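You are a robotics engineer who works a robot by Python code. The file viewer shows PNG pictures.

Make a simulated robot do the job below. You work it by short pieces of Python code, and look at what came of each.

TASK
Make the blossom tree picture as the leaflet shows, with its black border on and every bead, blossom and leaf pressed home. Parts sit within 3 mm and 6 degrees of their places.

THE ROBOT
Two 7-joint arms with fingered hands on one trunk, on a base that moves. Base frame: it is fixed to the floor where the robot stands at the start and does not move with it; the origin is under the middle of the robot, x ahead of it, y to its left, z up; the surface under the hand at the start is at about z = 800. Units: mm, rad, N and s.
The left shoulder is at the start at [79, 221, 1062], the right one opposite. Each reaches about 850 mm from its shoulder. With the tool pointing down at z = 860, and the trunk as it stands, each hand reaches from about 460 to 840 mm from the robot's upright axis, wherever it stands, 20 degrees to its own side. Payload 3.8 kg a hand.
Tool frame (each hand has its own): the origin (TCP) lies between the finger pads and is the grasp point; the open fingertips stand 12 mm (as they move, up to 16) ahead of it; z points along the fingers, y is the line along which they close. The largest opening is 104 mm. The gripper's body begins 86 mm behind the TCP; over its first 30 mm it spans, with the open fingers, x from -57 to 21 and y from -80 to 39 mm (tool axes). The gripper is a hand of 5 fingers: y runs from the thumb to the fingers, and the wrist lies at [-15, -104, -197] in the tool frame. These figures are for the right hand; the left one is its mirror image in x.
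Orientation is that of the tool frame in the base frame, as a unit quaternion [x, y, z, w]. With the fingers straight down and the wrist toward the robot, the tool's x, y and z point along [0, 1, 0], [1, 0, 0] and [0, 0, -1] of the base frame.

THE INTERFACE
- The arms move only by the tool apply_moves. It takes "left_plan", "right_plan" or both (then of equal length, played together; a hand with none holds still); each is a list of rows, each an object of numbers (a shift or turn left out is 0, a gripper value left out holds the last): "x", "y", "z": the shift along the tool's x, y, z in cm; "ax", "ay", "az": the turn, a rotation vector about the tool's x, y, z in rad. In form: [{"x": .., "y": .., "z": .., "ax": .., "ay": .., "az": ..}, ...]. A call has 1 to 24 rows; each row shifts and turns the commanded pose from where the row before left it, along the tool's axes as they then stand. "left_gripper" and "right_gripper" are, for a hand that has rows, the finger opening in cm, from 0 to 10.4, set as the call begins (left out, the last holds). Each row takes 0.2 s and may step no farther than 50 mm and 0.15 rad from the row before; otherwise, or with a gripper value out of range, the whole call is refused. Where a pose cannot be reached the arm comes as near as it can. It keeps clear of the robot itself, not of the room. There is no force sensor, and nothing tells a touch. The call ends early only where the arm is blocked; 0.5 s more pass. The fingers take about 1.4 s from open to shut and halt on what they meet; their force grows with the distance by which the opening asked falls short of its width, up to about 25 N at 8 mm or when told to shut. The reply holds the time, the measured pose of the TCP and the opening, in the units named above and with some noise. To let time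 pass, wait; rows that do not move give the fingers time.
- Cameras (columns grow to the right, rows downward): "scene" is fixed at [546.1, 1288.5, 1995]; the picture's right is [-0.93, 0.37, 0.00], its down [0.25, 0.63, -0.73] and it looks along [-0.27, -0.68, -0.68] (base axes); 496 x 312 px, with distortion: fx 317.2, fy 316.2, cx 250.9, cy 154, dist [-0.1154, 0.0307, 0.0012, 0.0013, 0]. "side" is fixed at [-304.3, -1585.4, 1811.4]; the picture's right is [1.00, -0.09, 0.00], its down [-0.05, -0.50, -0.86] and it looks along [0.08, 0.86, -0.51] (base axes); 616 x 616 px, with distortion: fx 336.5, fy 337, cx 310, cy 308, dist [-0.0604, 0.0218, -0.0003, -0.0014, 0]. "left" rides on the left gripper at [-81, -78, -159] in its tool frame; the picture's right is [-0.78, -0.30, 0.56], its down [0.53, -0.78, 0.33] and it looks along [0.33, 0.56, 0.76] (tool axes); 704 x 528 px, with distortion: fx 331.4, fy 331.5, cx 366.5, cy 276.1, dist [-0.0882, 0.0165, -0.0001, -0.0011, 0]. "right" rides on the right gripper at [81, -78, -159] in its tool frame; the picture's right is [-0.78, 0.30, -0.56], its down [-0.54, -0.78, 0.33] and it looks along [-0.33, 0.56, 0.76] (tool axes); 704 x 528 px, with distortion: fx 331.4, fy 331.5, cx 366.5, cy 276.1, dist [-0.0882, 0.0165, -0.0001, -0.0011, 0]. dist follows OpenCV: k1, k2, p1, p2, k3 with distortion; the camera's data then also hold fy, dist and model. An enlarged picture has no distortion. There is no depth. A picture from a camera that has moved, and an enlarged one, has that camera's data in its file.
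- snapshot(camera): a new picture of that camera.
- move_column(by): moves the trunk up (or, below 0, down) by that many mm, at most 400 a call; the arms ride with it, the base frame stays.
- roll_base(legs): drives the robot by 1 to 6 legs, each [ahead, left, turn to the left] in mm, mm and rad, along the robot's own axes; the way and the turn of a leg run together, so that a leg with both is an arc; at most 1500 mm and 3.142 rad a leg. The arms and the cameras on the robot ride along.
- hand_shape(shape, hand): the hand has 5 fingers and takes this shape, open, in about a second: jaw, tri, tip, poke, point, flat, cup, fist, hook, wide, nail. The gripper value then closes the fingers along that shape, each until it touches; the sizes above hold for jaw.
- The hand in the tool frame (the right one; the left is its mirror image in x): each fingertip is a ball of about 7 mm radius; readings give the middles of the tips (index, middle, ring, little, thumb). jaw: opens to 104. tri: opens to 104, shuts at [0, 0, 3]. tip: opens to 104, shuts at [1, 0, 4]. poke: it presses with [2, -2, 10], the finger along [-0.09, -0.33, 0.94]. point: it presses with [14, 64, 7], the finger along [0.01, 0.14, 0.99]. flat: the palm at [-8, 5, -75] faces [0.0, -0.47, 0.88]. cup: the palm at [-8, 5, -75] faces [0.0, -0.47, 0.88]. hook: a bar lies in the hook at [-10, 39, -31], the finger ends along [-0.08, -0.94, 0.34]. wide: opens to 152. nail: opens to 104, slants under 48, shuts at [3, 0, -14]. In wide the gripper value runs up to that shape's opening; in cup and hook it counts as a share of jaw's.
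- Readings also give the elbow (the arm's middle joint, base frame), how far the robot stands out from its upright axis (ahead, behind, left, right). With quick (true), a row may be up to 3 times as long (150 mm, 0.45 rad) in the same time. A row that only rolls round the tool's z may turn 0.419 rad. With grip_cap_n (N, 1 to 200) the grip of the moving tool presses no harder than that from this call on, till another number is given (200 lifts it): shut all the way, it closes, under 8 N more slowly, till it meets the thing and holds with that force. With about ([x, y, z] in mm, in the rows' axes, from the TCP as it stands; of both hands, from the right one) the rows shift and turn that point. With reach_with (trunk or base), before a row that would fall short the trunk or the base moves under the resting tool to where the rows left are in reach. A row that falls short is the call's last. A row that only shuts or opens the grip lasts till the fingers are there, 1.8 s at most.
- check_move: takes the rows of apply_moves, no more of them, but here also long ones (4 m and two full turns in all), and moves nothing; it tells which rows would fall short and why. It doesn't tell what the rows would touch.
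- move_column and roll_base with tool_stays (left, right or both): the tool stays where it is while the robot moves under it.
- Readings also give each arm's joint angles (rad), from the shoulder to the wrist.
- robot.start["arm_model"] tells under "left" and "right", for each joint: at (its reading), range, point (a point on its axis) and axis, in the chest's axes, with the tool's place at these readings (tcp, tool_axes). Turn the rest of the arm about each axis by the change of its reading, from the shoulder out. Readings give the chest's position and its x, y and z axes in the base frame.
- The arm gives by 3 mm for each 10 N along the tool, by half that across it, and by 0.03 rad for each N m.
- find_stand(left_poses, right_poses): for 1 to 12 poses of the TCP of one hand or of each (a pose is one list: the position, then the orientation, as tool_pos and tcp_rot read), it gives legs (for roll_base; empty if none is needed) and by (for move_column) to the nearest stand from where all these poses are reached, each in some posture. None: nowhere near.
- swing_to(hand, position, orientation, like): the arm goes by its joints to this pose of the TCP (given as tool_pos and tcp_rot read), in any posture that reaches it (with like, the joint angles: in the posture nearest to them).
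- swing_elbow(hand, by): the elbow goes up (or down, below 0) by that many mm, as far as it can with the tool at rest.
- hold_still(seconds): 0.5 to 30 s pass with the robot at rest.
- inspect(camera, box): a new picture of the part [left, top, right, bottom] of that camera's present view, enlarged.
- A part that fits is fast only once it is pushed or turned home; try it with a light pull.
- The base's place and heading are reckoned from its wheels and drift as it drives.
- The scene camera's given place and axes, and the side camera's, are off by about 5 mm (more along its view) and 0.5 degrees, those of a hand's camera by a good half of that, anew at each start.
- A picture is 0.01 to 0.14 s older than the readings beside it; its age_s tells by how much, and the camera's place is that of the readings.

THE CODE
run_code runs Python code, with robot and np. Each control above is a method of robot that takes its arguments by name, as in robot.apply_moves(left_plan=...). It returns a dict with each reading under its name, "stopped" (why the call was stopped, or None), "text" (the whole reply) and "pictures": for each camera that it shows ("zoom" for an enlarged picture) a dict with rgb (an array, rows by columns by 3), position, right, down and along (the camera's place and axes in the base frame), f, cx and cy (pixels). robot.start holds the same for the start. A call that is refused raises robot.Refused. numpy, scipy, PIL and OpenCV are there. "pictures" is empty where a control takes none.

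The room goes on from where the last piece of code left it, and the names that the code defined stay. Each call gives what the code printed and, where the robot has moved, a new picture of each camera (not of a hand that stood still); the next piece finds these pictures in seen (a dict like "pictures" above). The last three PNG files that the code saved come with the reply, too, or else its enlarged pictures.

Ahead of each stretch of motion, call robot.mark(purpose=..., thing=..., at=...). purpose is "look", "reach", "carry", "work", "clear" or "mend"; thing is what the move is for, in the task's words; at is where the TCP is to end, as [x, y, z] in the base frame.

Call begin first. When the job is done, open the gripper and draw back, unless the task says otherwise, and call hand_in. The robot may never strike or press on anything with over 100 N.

Request:
begin()

```text
The code runs in /workdir/runs/start0.
clock: 0.0
left_tool_pos: [505.1, 185.4, 1092.5]
left_tcp_rot: [0.707, 0.707, 0.0, 0.001]
left_width: 103.6
left_shape: jaw
left_fingertips: [[-5.4, 57.5, 2.6], [11.2, 58.9, 3.6], [27.6, 60.7, 0.6], [43.7, 57.0, -19.2], [0.0, -59.2, 2.8]]
left_joint angles: [1.682, 0.77, -0.675, 1.967, 1.15, -2.011, 0.855]
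left_elbow: [302.7, 411.8, 1056.1]
right_tool_pos: [481.4, -219.6, 1105.8]
right_tcp_rot: [0.707, 0.707, -0.001, 0.0]
right_width: 103.5
right_shape: jaw
right_fingertips: [[5.7, 57.4, 2.3], [-11.4, 58.9, 3.7], [-28.0, 59.1, 0.0], [-43.1, 57.4, -18.8], [-0.1, -58.8, 1.3]]
right_joint angles: [1.707, 0.897, -0.642, 2.012, -1.878, 2.005, -2.307]
right_elbow: [276.4, -438.1, 1062.8]
trunk travel left (down, up): [-150.0, 306.0]
robot x, y, heading: [-1.9, -3.0, -0.003]
stands out: [581.0, 316.0, 490.0, 518.0]
chest position: [39.6, 0.9, 1071.6]
chest axes: [[0.97, 0.0, -0.243], [0.0, 1.0, 0.0], [0.243, 0.0, 0.97]]
at 0 s; pictures: scene, right, left, side
```

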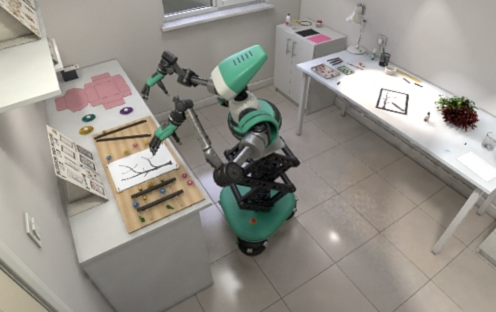

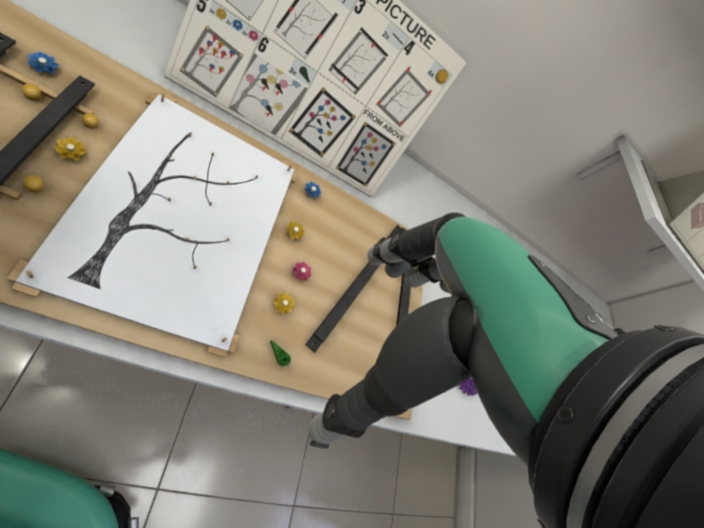

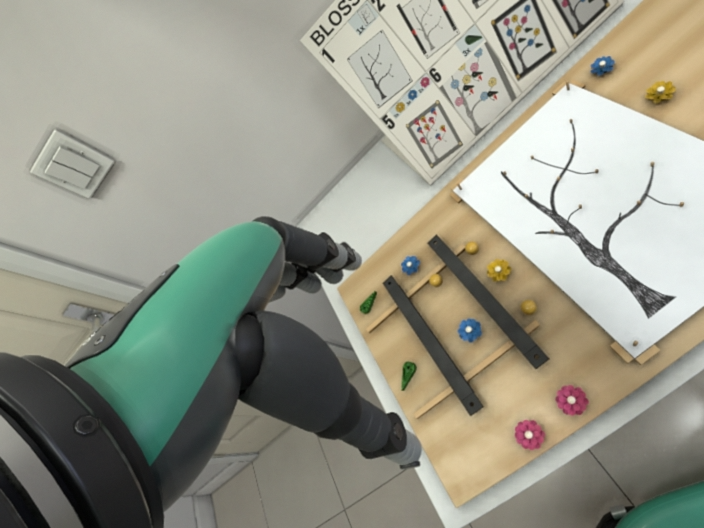

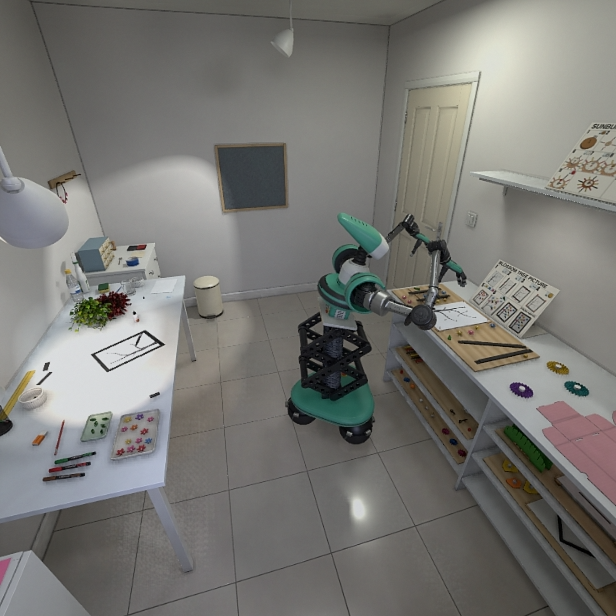

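```python
from PIL import Image
import cv2, os
print(robot.start.keys())
print(robot.start['pictures'].keys())
for k,v in robot.start['pictures'].items():
    print(k,{a:(b if a!='rgb' else b.shape) for a,b in v.items()})
print(robot.start['arm_model'])
r=robot.inspect(camera='right',box=[160,0,480,200])
print({a:(b if a!='rgb' else b.shape) for a,b in r['pictures']['zoom'].items()})
Image.fromarray(r['pictures']['zoom']['rgb']).save('a.png')
r2=robot.inspect(camera='left',box=[295,0,630,195])
Image.fromarray(r2['pictures']['zoom']['rgb']).save('b.png')
r3=robot.inspect(camera='side',box=[465,250,570,345])
Image.fromarray(r3['pictures']['zoom']['rgb']).save('c.png')
```

```text
dict_keys(['stopped', 'text', 'clock', 'left_tool_pos', 'left_tcp_rot', 'left_width', 'left_shape', 'left_fingertips', 'left_joint angles', 'left_elbow', 'right_tool_pos', 'right_tcp_rot', 'right_width', 'right_shape', 'right_fingertips', 'right_joint angles', 'right_elbow', 'trunk travel left (down, up)', 'robot x, y, heading', 'stands out', 'chest position', 'chest axes', 'pictures', 'arm_model'])
dict_keys(['scene', 'right', 'left', 'side'])
scene {'position': array([ 546.1, 1288.5, 1995. ]), 'right': array([-0.9283,  0.3718,  0.    ]), 'down': array([ 0.2531,  0.6318, -0.7326]), 'along': array([-0.2724, -0.6801, -0.6806]), 'f': 317.2, 'cx': 250.9, 'cy': 154.0, 'fy': 316.2, 'dist': array([-0.1154,  0.0307,  0.0012,  0.0013,  0.    ]), 'model': 'radial', 'age_s': 0.056, 'rgb': (312, 496, 3)}
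right {'position': array([ 404.6, -138.2, 1262.1]), 'right': array([ 0.2965, -0.7763,  0.5562]), 'down': array([-0.777 , -0.5347, -0.3322]), 'along': array([ 0.5553, -0.3337, -0.7618]), 'f': 331.4, 'cx': 366.5, 'cy': 276.1, 'fy': 331.5, 'dist': array([-0.0882,  0.0165, -0.0001, -0.0011,  0.    ]), 'model': 'radial', 'age_s': 0.046, 'rgb': (528, 704, 3)}
left {'position': array([ 427.8,  106.2, 1251.9]), 'right': array([-0.2953, -0.7752, -0.5585]), 'down': array([-0.7762,  0.5355, -0.3328]), 'along': array([ 0.5572,  0.3352, -0.7598]), 'f': 331.4, 'cx': 366.5, 'cy': 276.1, 'fy': 331.5, 'dist': array([-0.0882,  0.0165, -0.0001, -0.0011,  0.    ]), 'model': 'radial', 'age_s': 0.043, 'rgb': (528, 704, 3)}
side {'position': array([ -304.3, -1585.4,  1811.4]), 'right': array([ 0.9956, -0.0939,  0.    ]), 'down': array([-0.0476, -0.5046, -0.862 ]), 'along': array([ 0.0809,  0.8582, -0.5069]), 'f': 336.5, 'cx': 310.0, 'cy': 308.0, 'fy': 337.0, 'dist': array([-0.0604,  0.0218, -0.0003, -0.0014,  0.    ]), 'model': 'radial', 'age_s': 0.096, 'rgb': (616, 616, 3)}
{'left': {'at': [1.68285, 0.76899, -0.67597, 1.96734, 1.15017, -2.0101, 0.85556], 'range': [[-1.15192, 2.96706], [-0.40143, 2.56563], [-2.56563, 2.56563], [0.03491, 2.51327], [-2.86234, 2.86234], [-2.00713, 2.00713], [-3.00197, 3.00197]], 'point': [[39.6, 152.1, 0.2], [39.6, 221.1, 0.2], [102.2, 282.0, 7.3], [258.3, 410.9, 48.1], [286.2, 353.0, 136.2], [295.7, 200.6, 298.8], [338.5, 200.6, 264.2]], 'axis': [[0.0, -1.0, 0.0], [-0.1121, 0.0, 0.9937], [-0.7141, -0.6954, -0.0806], [0.6092, -0.5605, -0.5609], [-0.0424, 0.6833, -0.7289], [-0.4742, -0.6559, -0.5873], [-0.7779, -0.0003, 0.6284]], 'slides': [False, False, False, False, False, False, False], 'tcp': [444.9, 185.7, 132.8], 'tool_axes': [[-0.0004, 1.0, 0.0001], [0.97,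 0.0003, 0.2431], [0.2431, 0.0002, -0.97]]}, 'right': {'at': [1.7078, 0.89692, -0.64263, 2.01219, -1.87745, 2.00469, -2.30785], 'range': [[-1.15192, 2.96706], [-0.40143, 2.56563], [-2.56563, 2.56563], [0.03491, 2.51327], [-2.86234, 2.86234], [-2.00713, 2.00713], [-3.00197, 3.00197]], 'point': [[39.6, -152.1, 0.2], [39.6, -221.1, 0.2], [93.8, -289.6, 7.7], [230.6, -438.2, 50.5], [257.5, -383.8, 141.1], [270.1, -234.0, 305.8], [312.9, -234.0, 271.2]], 'axis': [[0.0, -1.0, 0.0], [0.1368, 0.0, -0.9906], [0.6182, -0.7814, 0.0854], [-0.7016, -0.4995, 0.5081], [0.0563, 0.672, 0.7384], [-0.4654, 0.672, -0.5761], [0.7778, -0.0001, -0.6285]], 'slides': [False, False, False, False, False, False, False], 'tcp': [419.3, -219.0, 139.8], 'tool_axes': [[-0.0001, 1.0, -0.0003], [0.97, 0.0001, 0.2429], [0.2429, -0.0002, -0.97]]}}
{'position': array([ 404.6, -138.2, 1262.1]), 'right': array([ 0.2965, -0.7763,  0.5562]), 'down': array([-0.777 , -0.5347, -0.3322]), 'along': array([ 0.5553, -0.3337, -0.7618]), 'f': 671.8, 'cx': 456.1, 'cy': 637.1, 'age_s': 0.046, 'rgb': (525, 704, 3)}
at 0 s; pictures: a.png, b.png, c.png
```

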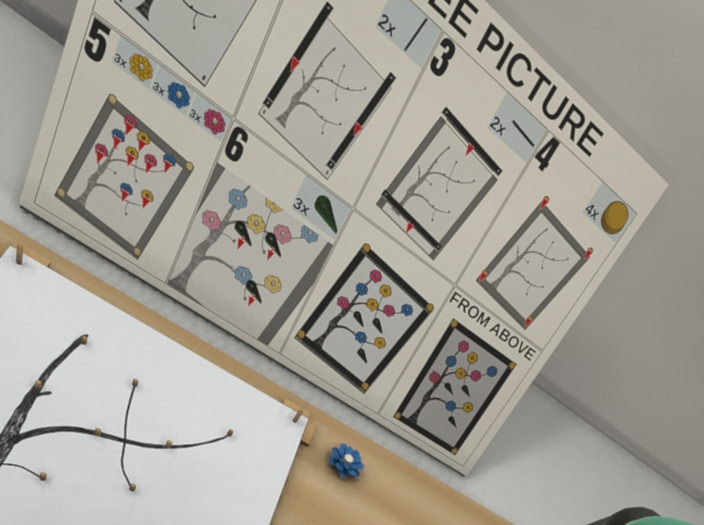

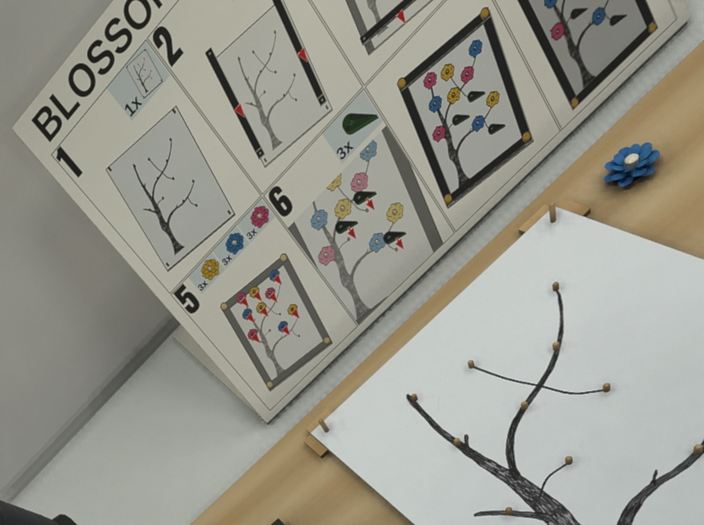

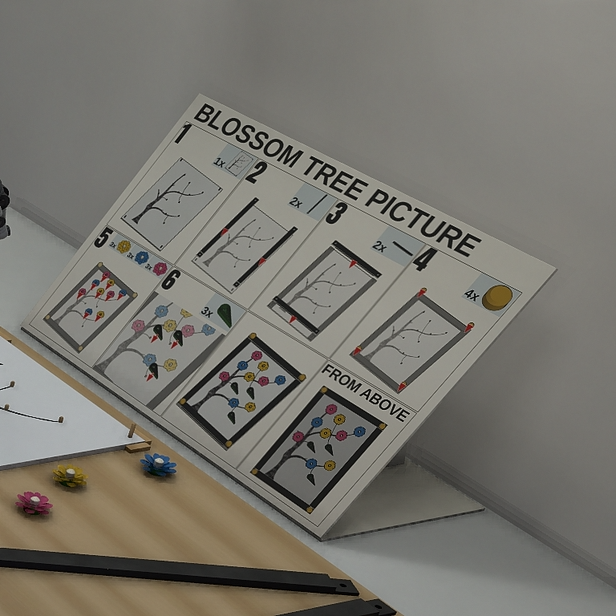

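```python
def zoom(cam,box,name=None):
    r=robot.inspect(camera=cam,box=[int(b) for b in box])
    p=r['pictures']['zoom']
    if name: Image.fromarray(p['rgb']).save(name)
    return p
z1=zoom('right',[325,100,415,195],'a.png')
z2=zoom('right',[225,45,355,165],'b.png')
z3=zoom('right',[165,0,285,110],'c.png')
```

```text
at 0 s; pictures: a.png, b.png, c.png
```

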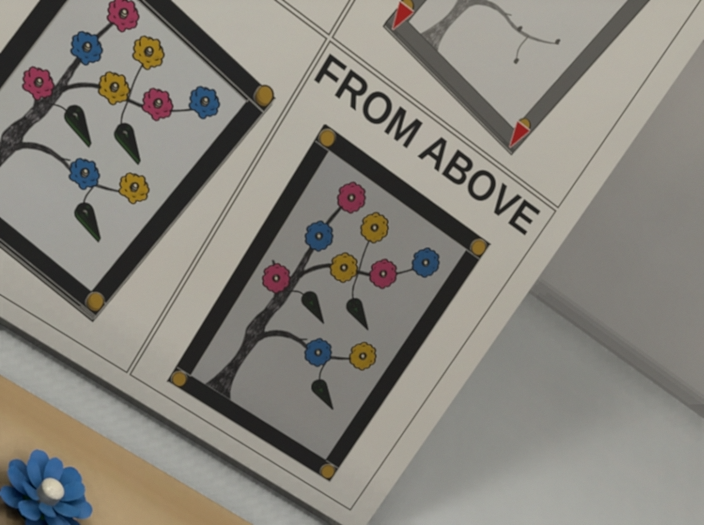

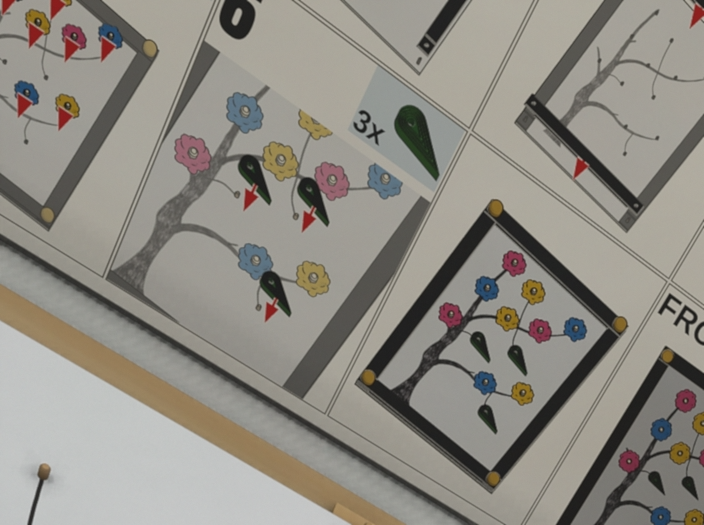

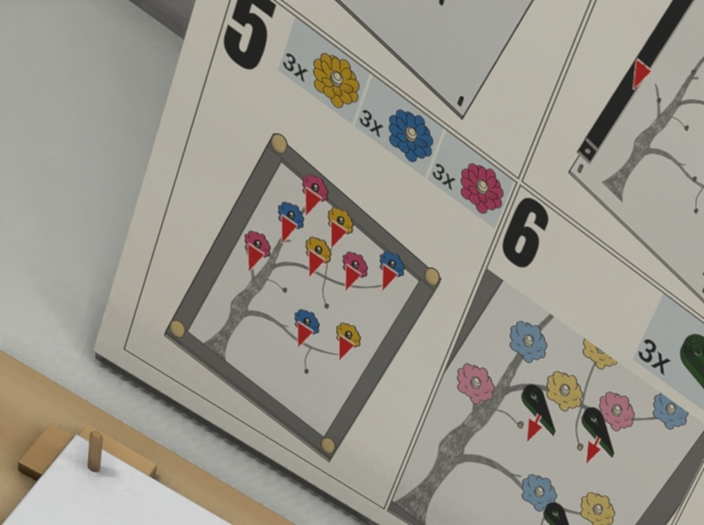

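```python
z1=zoom('right',[265,0,395,100],'a.png')
z2=zoom('left',[340,215,560,430],'b.png')
z3=zoom('side',[440,310,545,385],'c.png')
```

```text
at 0 s; pictures: a.png, b.png, c.png
```

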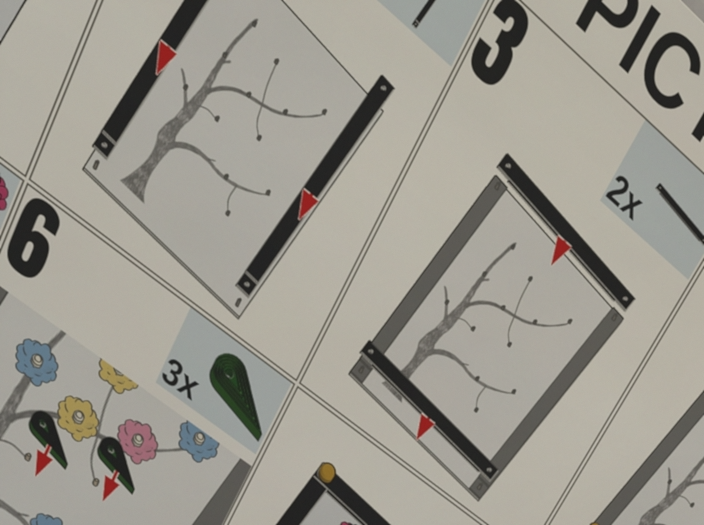

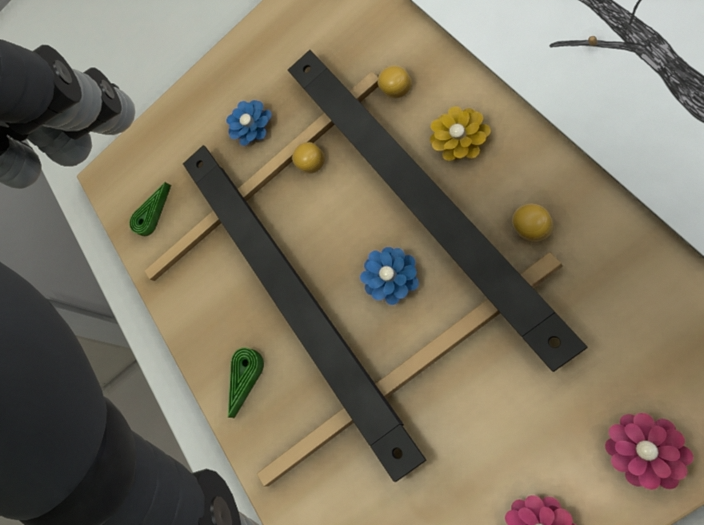

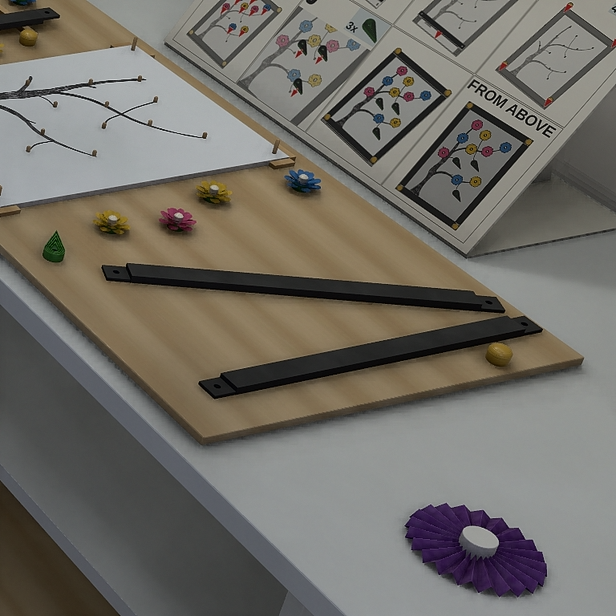

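```python
from scipy.spatial.transform import Rotation as Rot
from scipy.optimize import least_squares
def camR(p): 
    M=np.array([p['right'],p['down'],p['along']],float)
    U,S,Vt=np.linalg.svd(M); return U@Vt
def proj(p,X):
    X=np.asarray(X,float)
    c=(X-p['position'])@camR(p).T
    x=c[...,0]/c[...,2]; y=c[...,1]/c[...,2]
    if 'dist' in p:
        k1,k2,p1,p2,k3=p['dist']; r2=x*x+y*y
        d=1+k1*r2+k2*r2*r2+k3*r2**3
        x,y=x*d+2*p1*x*y+p2*(r2+2*x*x), y*d+p1*(r2+2*y*y)+2*p2*x*y
    return np.stack([p['f']*x+p['cx'],p.get('fy',p['f'])*y+p['cy']],-1)
def ray(p,u,v):
    if 'dist' in p:
        K=np.array([[p['f'],0,p['cx']],[0,p.get('fy',p['f']),p['cy']],[0,0,1]])
        x,y=cv2.undistortPointsIter(np.array([[[u,v]]],float),K,np.array(p['dist']),None,None,(3,50,1e-10))[0,0]
    else:
        x=(u-p['cx'])/p['f']; y=(v-p['cy'])/p['f']
    d=camR(p).T@np.array([x,y,1.]); return np.array(p['position'],float),d/np.linalg.norm(d)
def onz(p,u,v,z):
    o,d=ray(p,u,v); return o+d*(z-o[2])/d[2]
def tri(rs):
    A=np.zeros((3,3));b=np.zeros(3)
    for o,d in rs:
        M=np.eye(3)-np.outer(d,d);A+=M;b+=M@o
    X=np.linalg.solve(A,b)
    return X,[float(np.linalg.norm(np.cross(X-o,d))) for o,d in rs]
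S0=robot.start['pictures']
np.set_printoptions(precision=2,suppress=True,linewidth=150)
for n,(a,b) in {'tl':((163,98),(458,187)),'tr':((290,167),(568,86)),'bl':((30,274),(635,344)),'tip':((189,133),(503,174)),'tipR':((256,177),(572,122))}.items():
    print(n,tri([ray(S0['right'],*a),ray(S0['left'],*b)]))
def tiles(cam,box,tw=117,th=88):
    out=[]
    l,t,r,b=box
    nx=int(np.ceil((r-l)/(tw*.9)));ny=int(np.ceil((b-t)/(th*.9)))
    for x in np.linspace(l,r-tw,nx):
        for y in np.linspace(t,b-th,ny):
            out.append(zoom(cam,[x,y,x+tw,y+th]))
    return out
import time
t=time.time()
TL0=tiles('left',[340,40,704,500]); TR0=tiles('right',[0,30,440,430])
print(len(TL0),len(TR0),time.time()-t)
```

```text
tl (array([794.45,  91.33, 810.1 ]), [0.32869426226909304, 0.32869426226911963])
tr (array([ 818.76, -123.51,  826.08]), [1.3524725122554933, 1.3524725122554335])
bl (array([476.14,  33.27, 815.5 ]), [4.42521155330839, 4.425211553308417])
tip (array([762.85,  26.61, 813.28]), [1.1817431813510104, 1.1817431813510955])
tipR (array([763.95, -90.21, 818.89]), [0.9954943664187909, 0.995494366418695])
24 30 53.924537897109985
at 0 s; pictures: 062_zoom.png, 063_zoom.png, 064_zoom.png
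```

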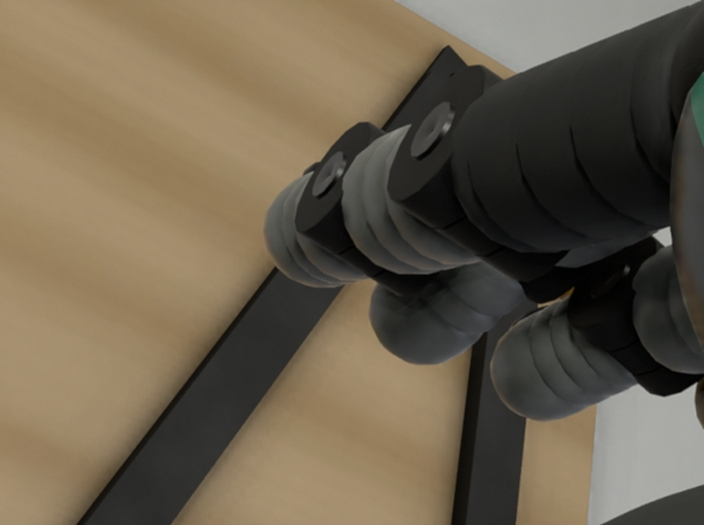

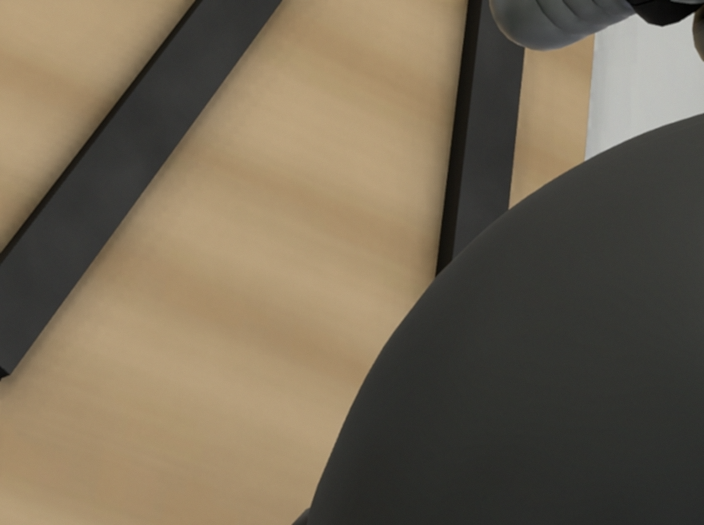

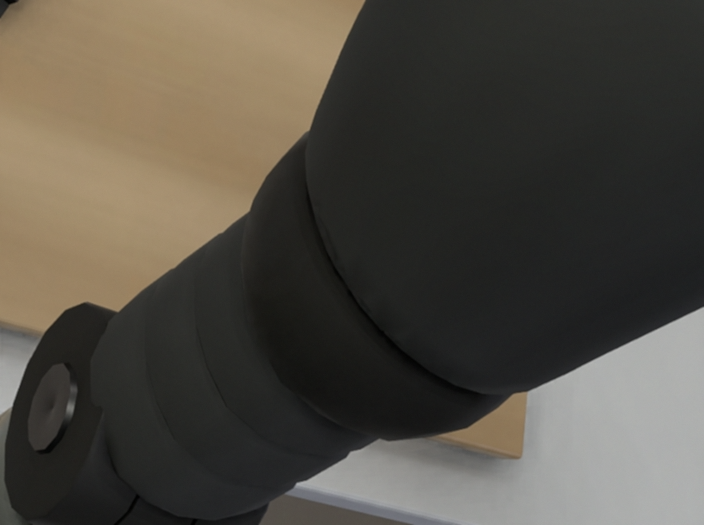

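```python
from PIL import ImageDraw
def ortho(ps,z,xr,yr,res=0.5,grid=50):
    # picture: up = +x, left = +y
    xs=np.arange(xr[1],xr[0],-res); ys=np.arange(yr[1],yr[0],-res)
    Xg,Yg=np.meshgrid(xs,ys,indexing='ij')
    P=np.stack([Xg,Yg,np.full_like(Xg,z)],-1)
    out=np.zeros(Xg.shape+(3,),np.uint8); best=np.full(Xg.shape,-1.)
    if isinstance(ps,dict): ps=[ps]
    for p in ps:
        uv=proj(p,P).astype(np.float32); h,w=p['rgb'].shape[:2]
        m=np.minimum(np.minimum(uv[...,0],w-1-uv[...,0]),np.minimum(uv[...,1],h-1-uv[...,1]))
        im=cv2.remap(p['rgb'],uv[...,0],uv[...,1],cv2.INTER_LINEAR)
        s=(m>best)&(m>=0); out[s]=im[s]; best[s]=m[s]
    im=Image.fromarray(out)
    if grid:
        d=ImageDraw.Draw(im)
        for x in np.arange(np.ceil(xr[0]/grid)*grid,xr[1],grid):
            r=(xr[1]-x)/res; d.line([(0,r),(8,r)],fill=(255,0,0)); d.text((10,r-5),str(int(x)),fill=(255,0,0))
            for y in np.arange(np.ceil(yr[0]/grid)*grid,yr[1],grid):
                c=(yr[1]-y)/res; d.line([(c-3,r),(c+3,r)],fill=(0,255,255)); d.line([(c,r-3),(c,r+3)],fill=(0,255,255))
        for y in np.arange(np.ceil(yr[0]/grid)*grid,yr[1],grid):
            c=(yr[1]-y)/res; d.line([(c,0),(c,8)],fill=(255,0,0)); d.text((c-8,10),str(int(y)),fill=(255,0,0))
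    return im
ortho(TL0,812,(430,860),(-150,450),0.6).save('a.png')
ortho(TR0,812,(430,860),(-450,150),0.6).save('b.png')
```

```text
at 0 s; pictures: a.png, b.png
```

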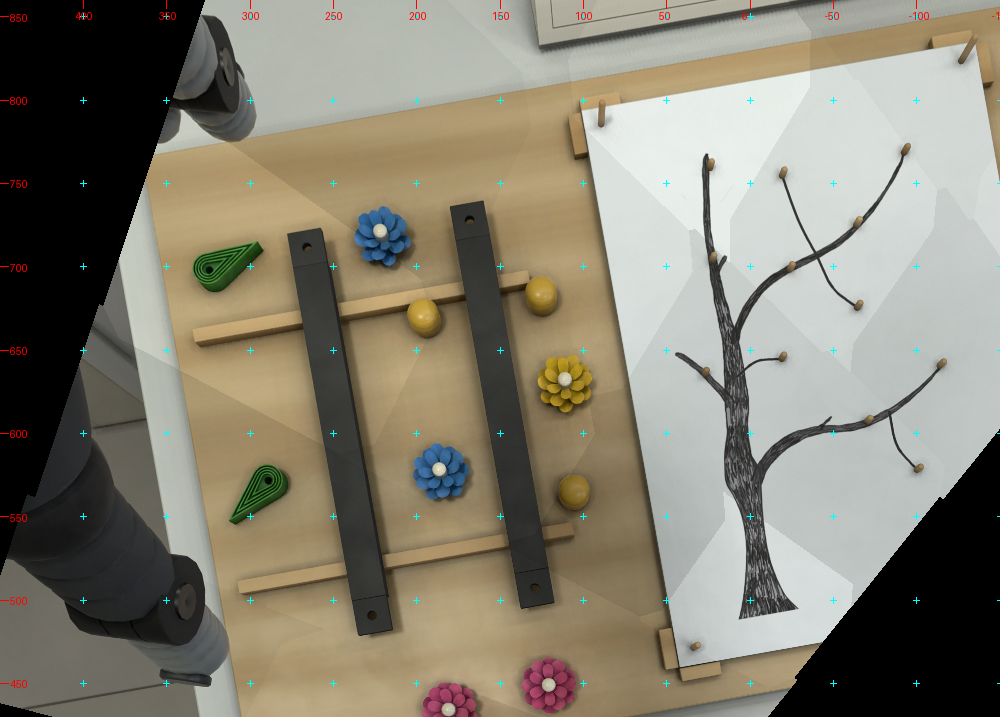

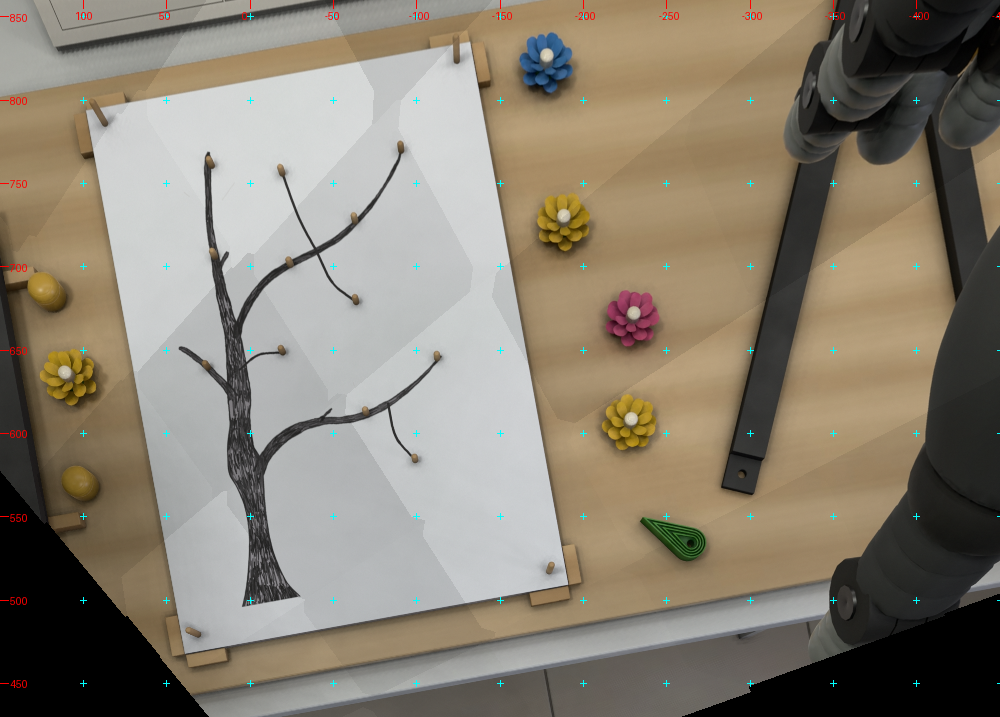

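```python
def crop(ps,X,half=40,scale=2):
    best=None
    if isinstance(ps,dict): ps=[ps]
    for p in ps:
        u,v=proj(p,X);h,w=p['rgb'].shape[:2]
        m=min(u,w-u,v,h-v)
        if best is None or m>best[0]: best=(m,p,u,v)
    m,p,u,v=best
    M=np.array([[scale,0,(half-u)*scale],[0,scale,(half-v)*scale]],float)
    return cv2.warpAffine(p['rgb'],M,(int(2*half*scale),int(2*half*scale)),flags=cv2.INTER_CUBIC)
def grid(ims,n):
    ims=list(ims)
    while len(ims)%n: ims.append(np.zeros_like(ims[0]))
    return Image.fromarray(np.vstack([np.hstack(ims[i:i+n]) for i in range(0,len(ims),n)]))
L=[(790,90,812),(472,33,812),(730,168,812),(505,129,812),(683,125,812),(630,112,812),(700,315,812),(560,295,812),(575,186,812),(565,106,812),(490,227,812),(712,266,812)]
grid([crop(TL0,x,75,2) for x in L],4).save('a.png')
L=[(825,-123,812),(518,-180,812),(575,-295,812),(535,-255,812),(607,-228,812),(670,-230,812),(727,-188,812),(822,-178,812),(770,-90,812),(585,-100,812),(480,33,812),(790,90,812)]
grid([crop(TR0,x,75,2) for x in L],4).save('b.png')
zs=zoom('side',[455,330,545,385],'c.png')
```

```text
at 0 s; pictures: a.png, b.png, c.png
```

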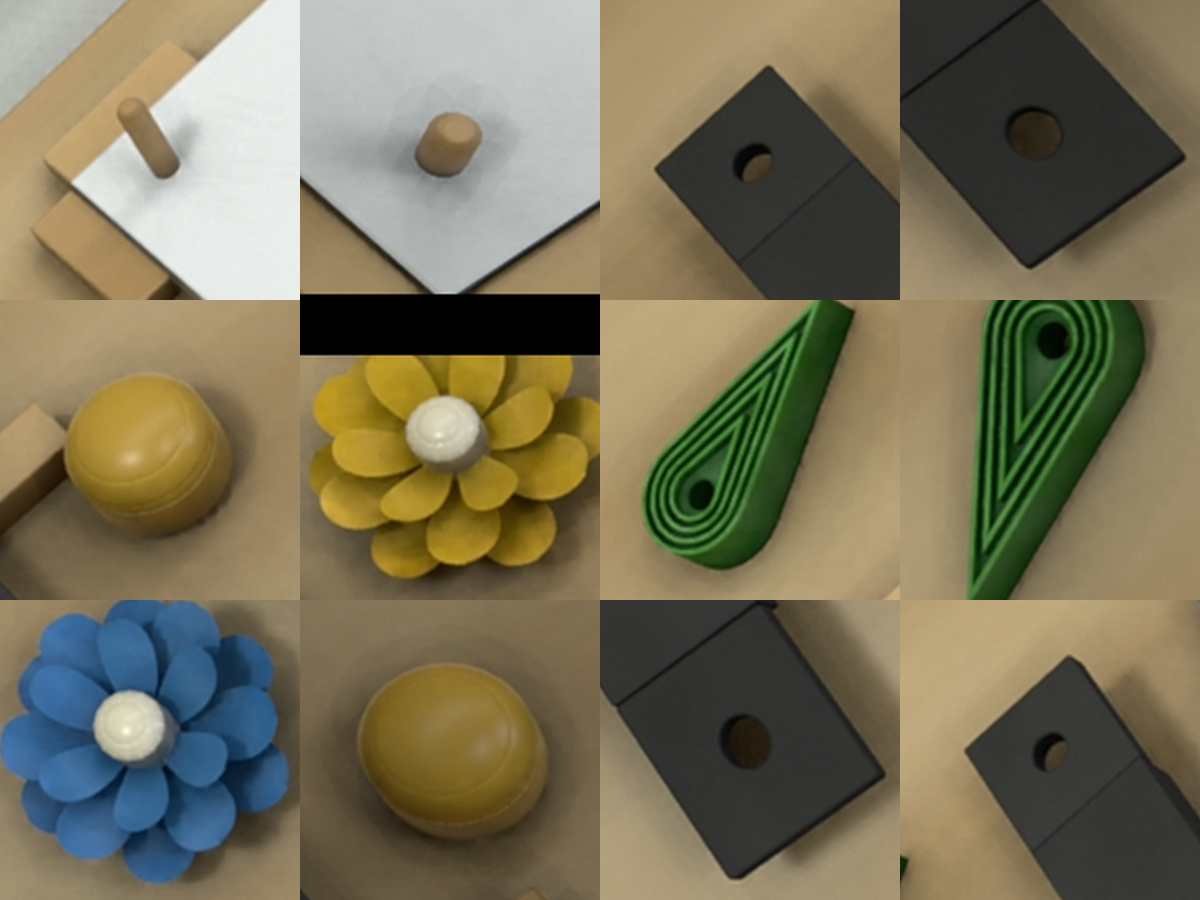

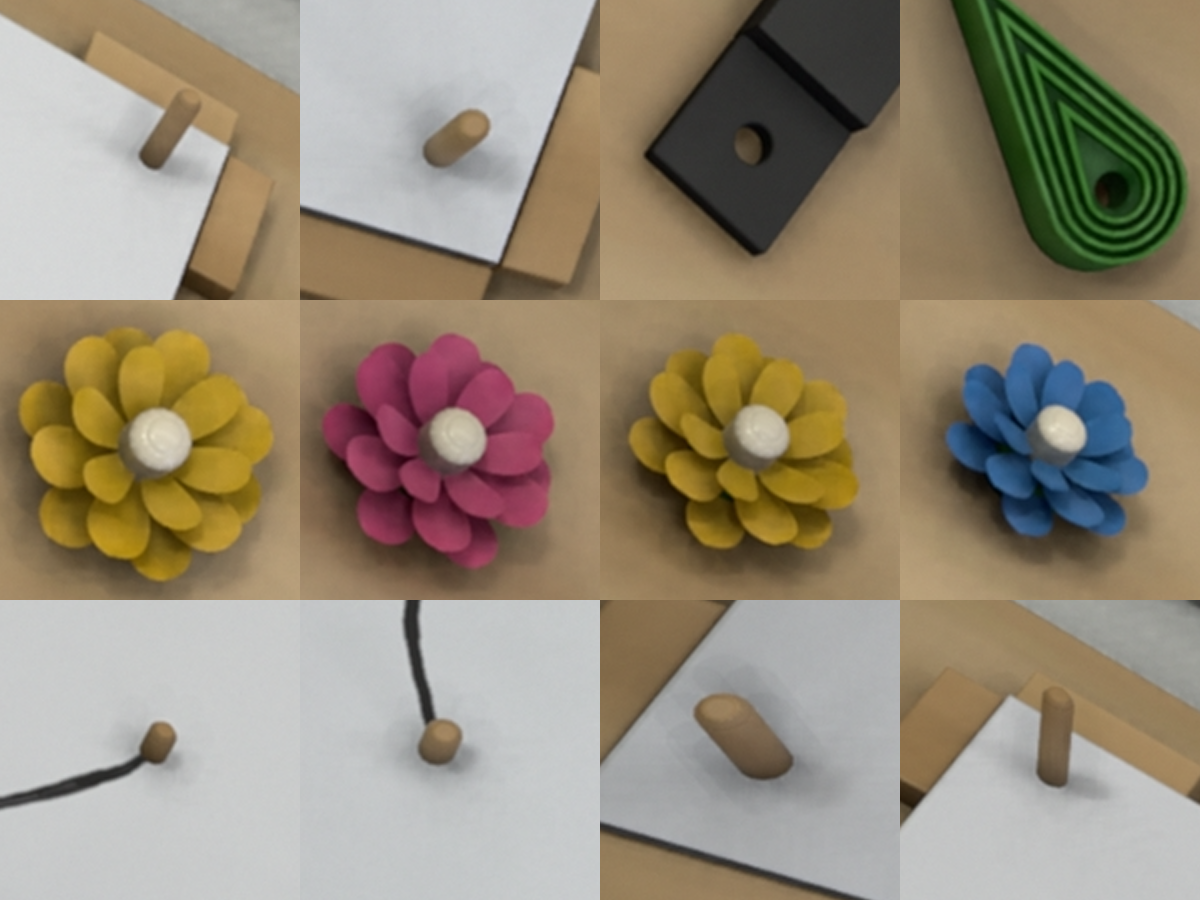

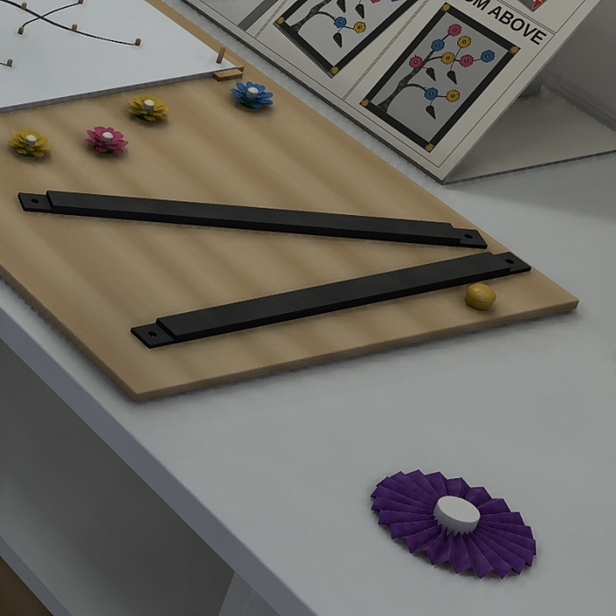

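```python
for i in range(3):
    r=robot.snapshot(camera='right')
    print(r['text']); p=r['pictures']['right']; print(p['position'],p['along'].tolist(),p['age_s'])
print(list(r.keys()))
print(set(tuple(p['position']) for p in TR0))
print([m for m in dir(robot) if not m.startswith('_')])
def Rdown(yaw):
    # yaw in deg about base z; 0 = wrist toward the robot
    return Rot.from_euler('z',yaw,degrees=True).as_matrix()@np.array([[0,1,0],[1,0,0],[0,0,-1.]])
def pose7(P,yaw): return [float(a) for a in P]+[float(a) for a in Rot.from_matrix(Rdown(yaw)).as_quat()]
r=robot.check_move(right_plan=[{'x':-11,'y':24,'z':29,'az':-1.3}])
print(r['text'])
print(os.listdir('.')[:10])
```

```text
taken
[ 404.6 -138.2 1262.1] [0.5553, -0.3337, -0.7618] 0.046
taken
[ 404.6 -138.2 1262.1] [0.5553, -0.3337, -0.7618] 0.046
taken
[ 404.6 -138.2 1262.1] [0.5553, -0.3337, -0.7618] 0.046
['stopped', 'text', 'taken', 'pictures']
{(np.float64(404.6), np.float64(-138.2), np.float64(1262.1))}
['Refused', 'start']
right hand would fall short: row 1 (row 1: joint 7 at its end (1 is at the shoulder); short by 240.0 mm and 0.82 rad; the last pose is in reach with the trunk moved by -100.0 mm; with reach_with the robot looks for a place from which the rows are in reach)
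right fingertips at the last pose, as now bent (base frame): [[731.0, -272.0, 812.0], [748.0, -275.0, 811.0], [764.0, -280.0, 815.0], [778.0, -286.0, 834.0], [706.0, -386.0, 813.0]]
['now.json', '.link', '.new', 'a.png', '.mark', 'c.png', '.shown', 'printed.txt', 'pics', 'b.png']
at 0 s; pictures: scene, side
```

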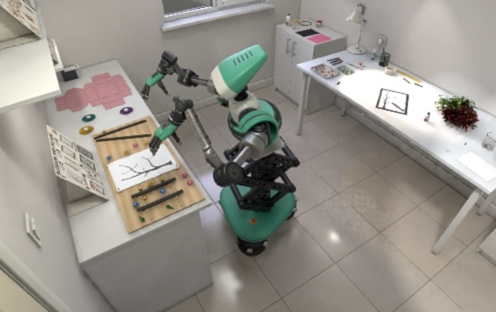

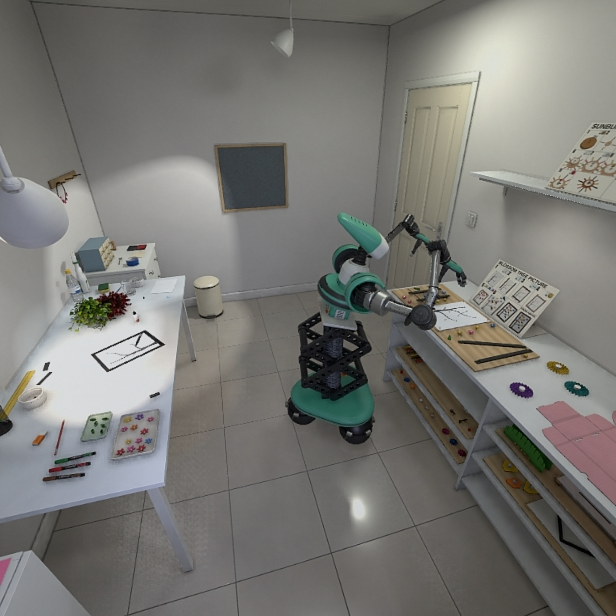

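```python
print(robot.start['right_tcp_rot'],robot.start['right_tool_pos'])
print(proj(S0['side'],[[430,350,810],[780,370,810],[900,-480,810],[540,-530,810]]))
print(proj(S0['scene'],[[430,350,810],[780,370,810],[900,-480,810],[540,-530,810]]))
TS0=[zoom('side',[385,260,487,362]),zoom('side',[440,290,542,392])]
TC0=[zoom('scene',[85,110,167,162]),zoom('scene',[100,145,182,197]),zoom('scene',[115,180,197,232]),zoom('scene',[130,165,212,217])]
for p in TS0+TC0: print(p['f'],p['rgb'].shape)
ortho(TS0,810,(380,920),(-550,400),0.8).save('a.png')
ortho(TC0,810,(380,920),(-550,400),0.8).save('b.png')
Image.fromarray(TS0[0]['rgb']).resize((1232,1232),Image.BICUBIC).save('c.png')
```

```text
[0.707, 0.707, -0.001, 0.0] [481.4, -219.6, 1105.8]
[[392.57 285.65]
 [441.18 282.29]
 [540.39 360.27]
 [475.38 372.9 ]]
[[199.43 206.34]
 [124.72 232.28]
 [ 92.52 128.53]
 [148.54 111.06]]
1970.7 (616, 616, 3)
1919.9 (616, 616, 3)
1800.1 (312, 496, 3)
1826.1 (312, 496, 3)
1824.2 (312, 496, 3)
1848.4 (312, 496, 3)
at 0 s; pictures: a.png, b.png, c.png
```

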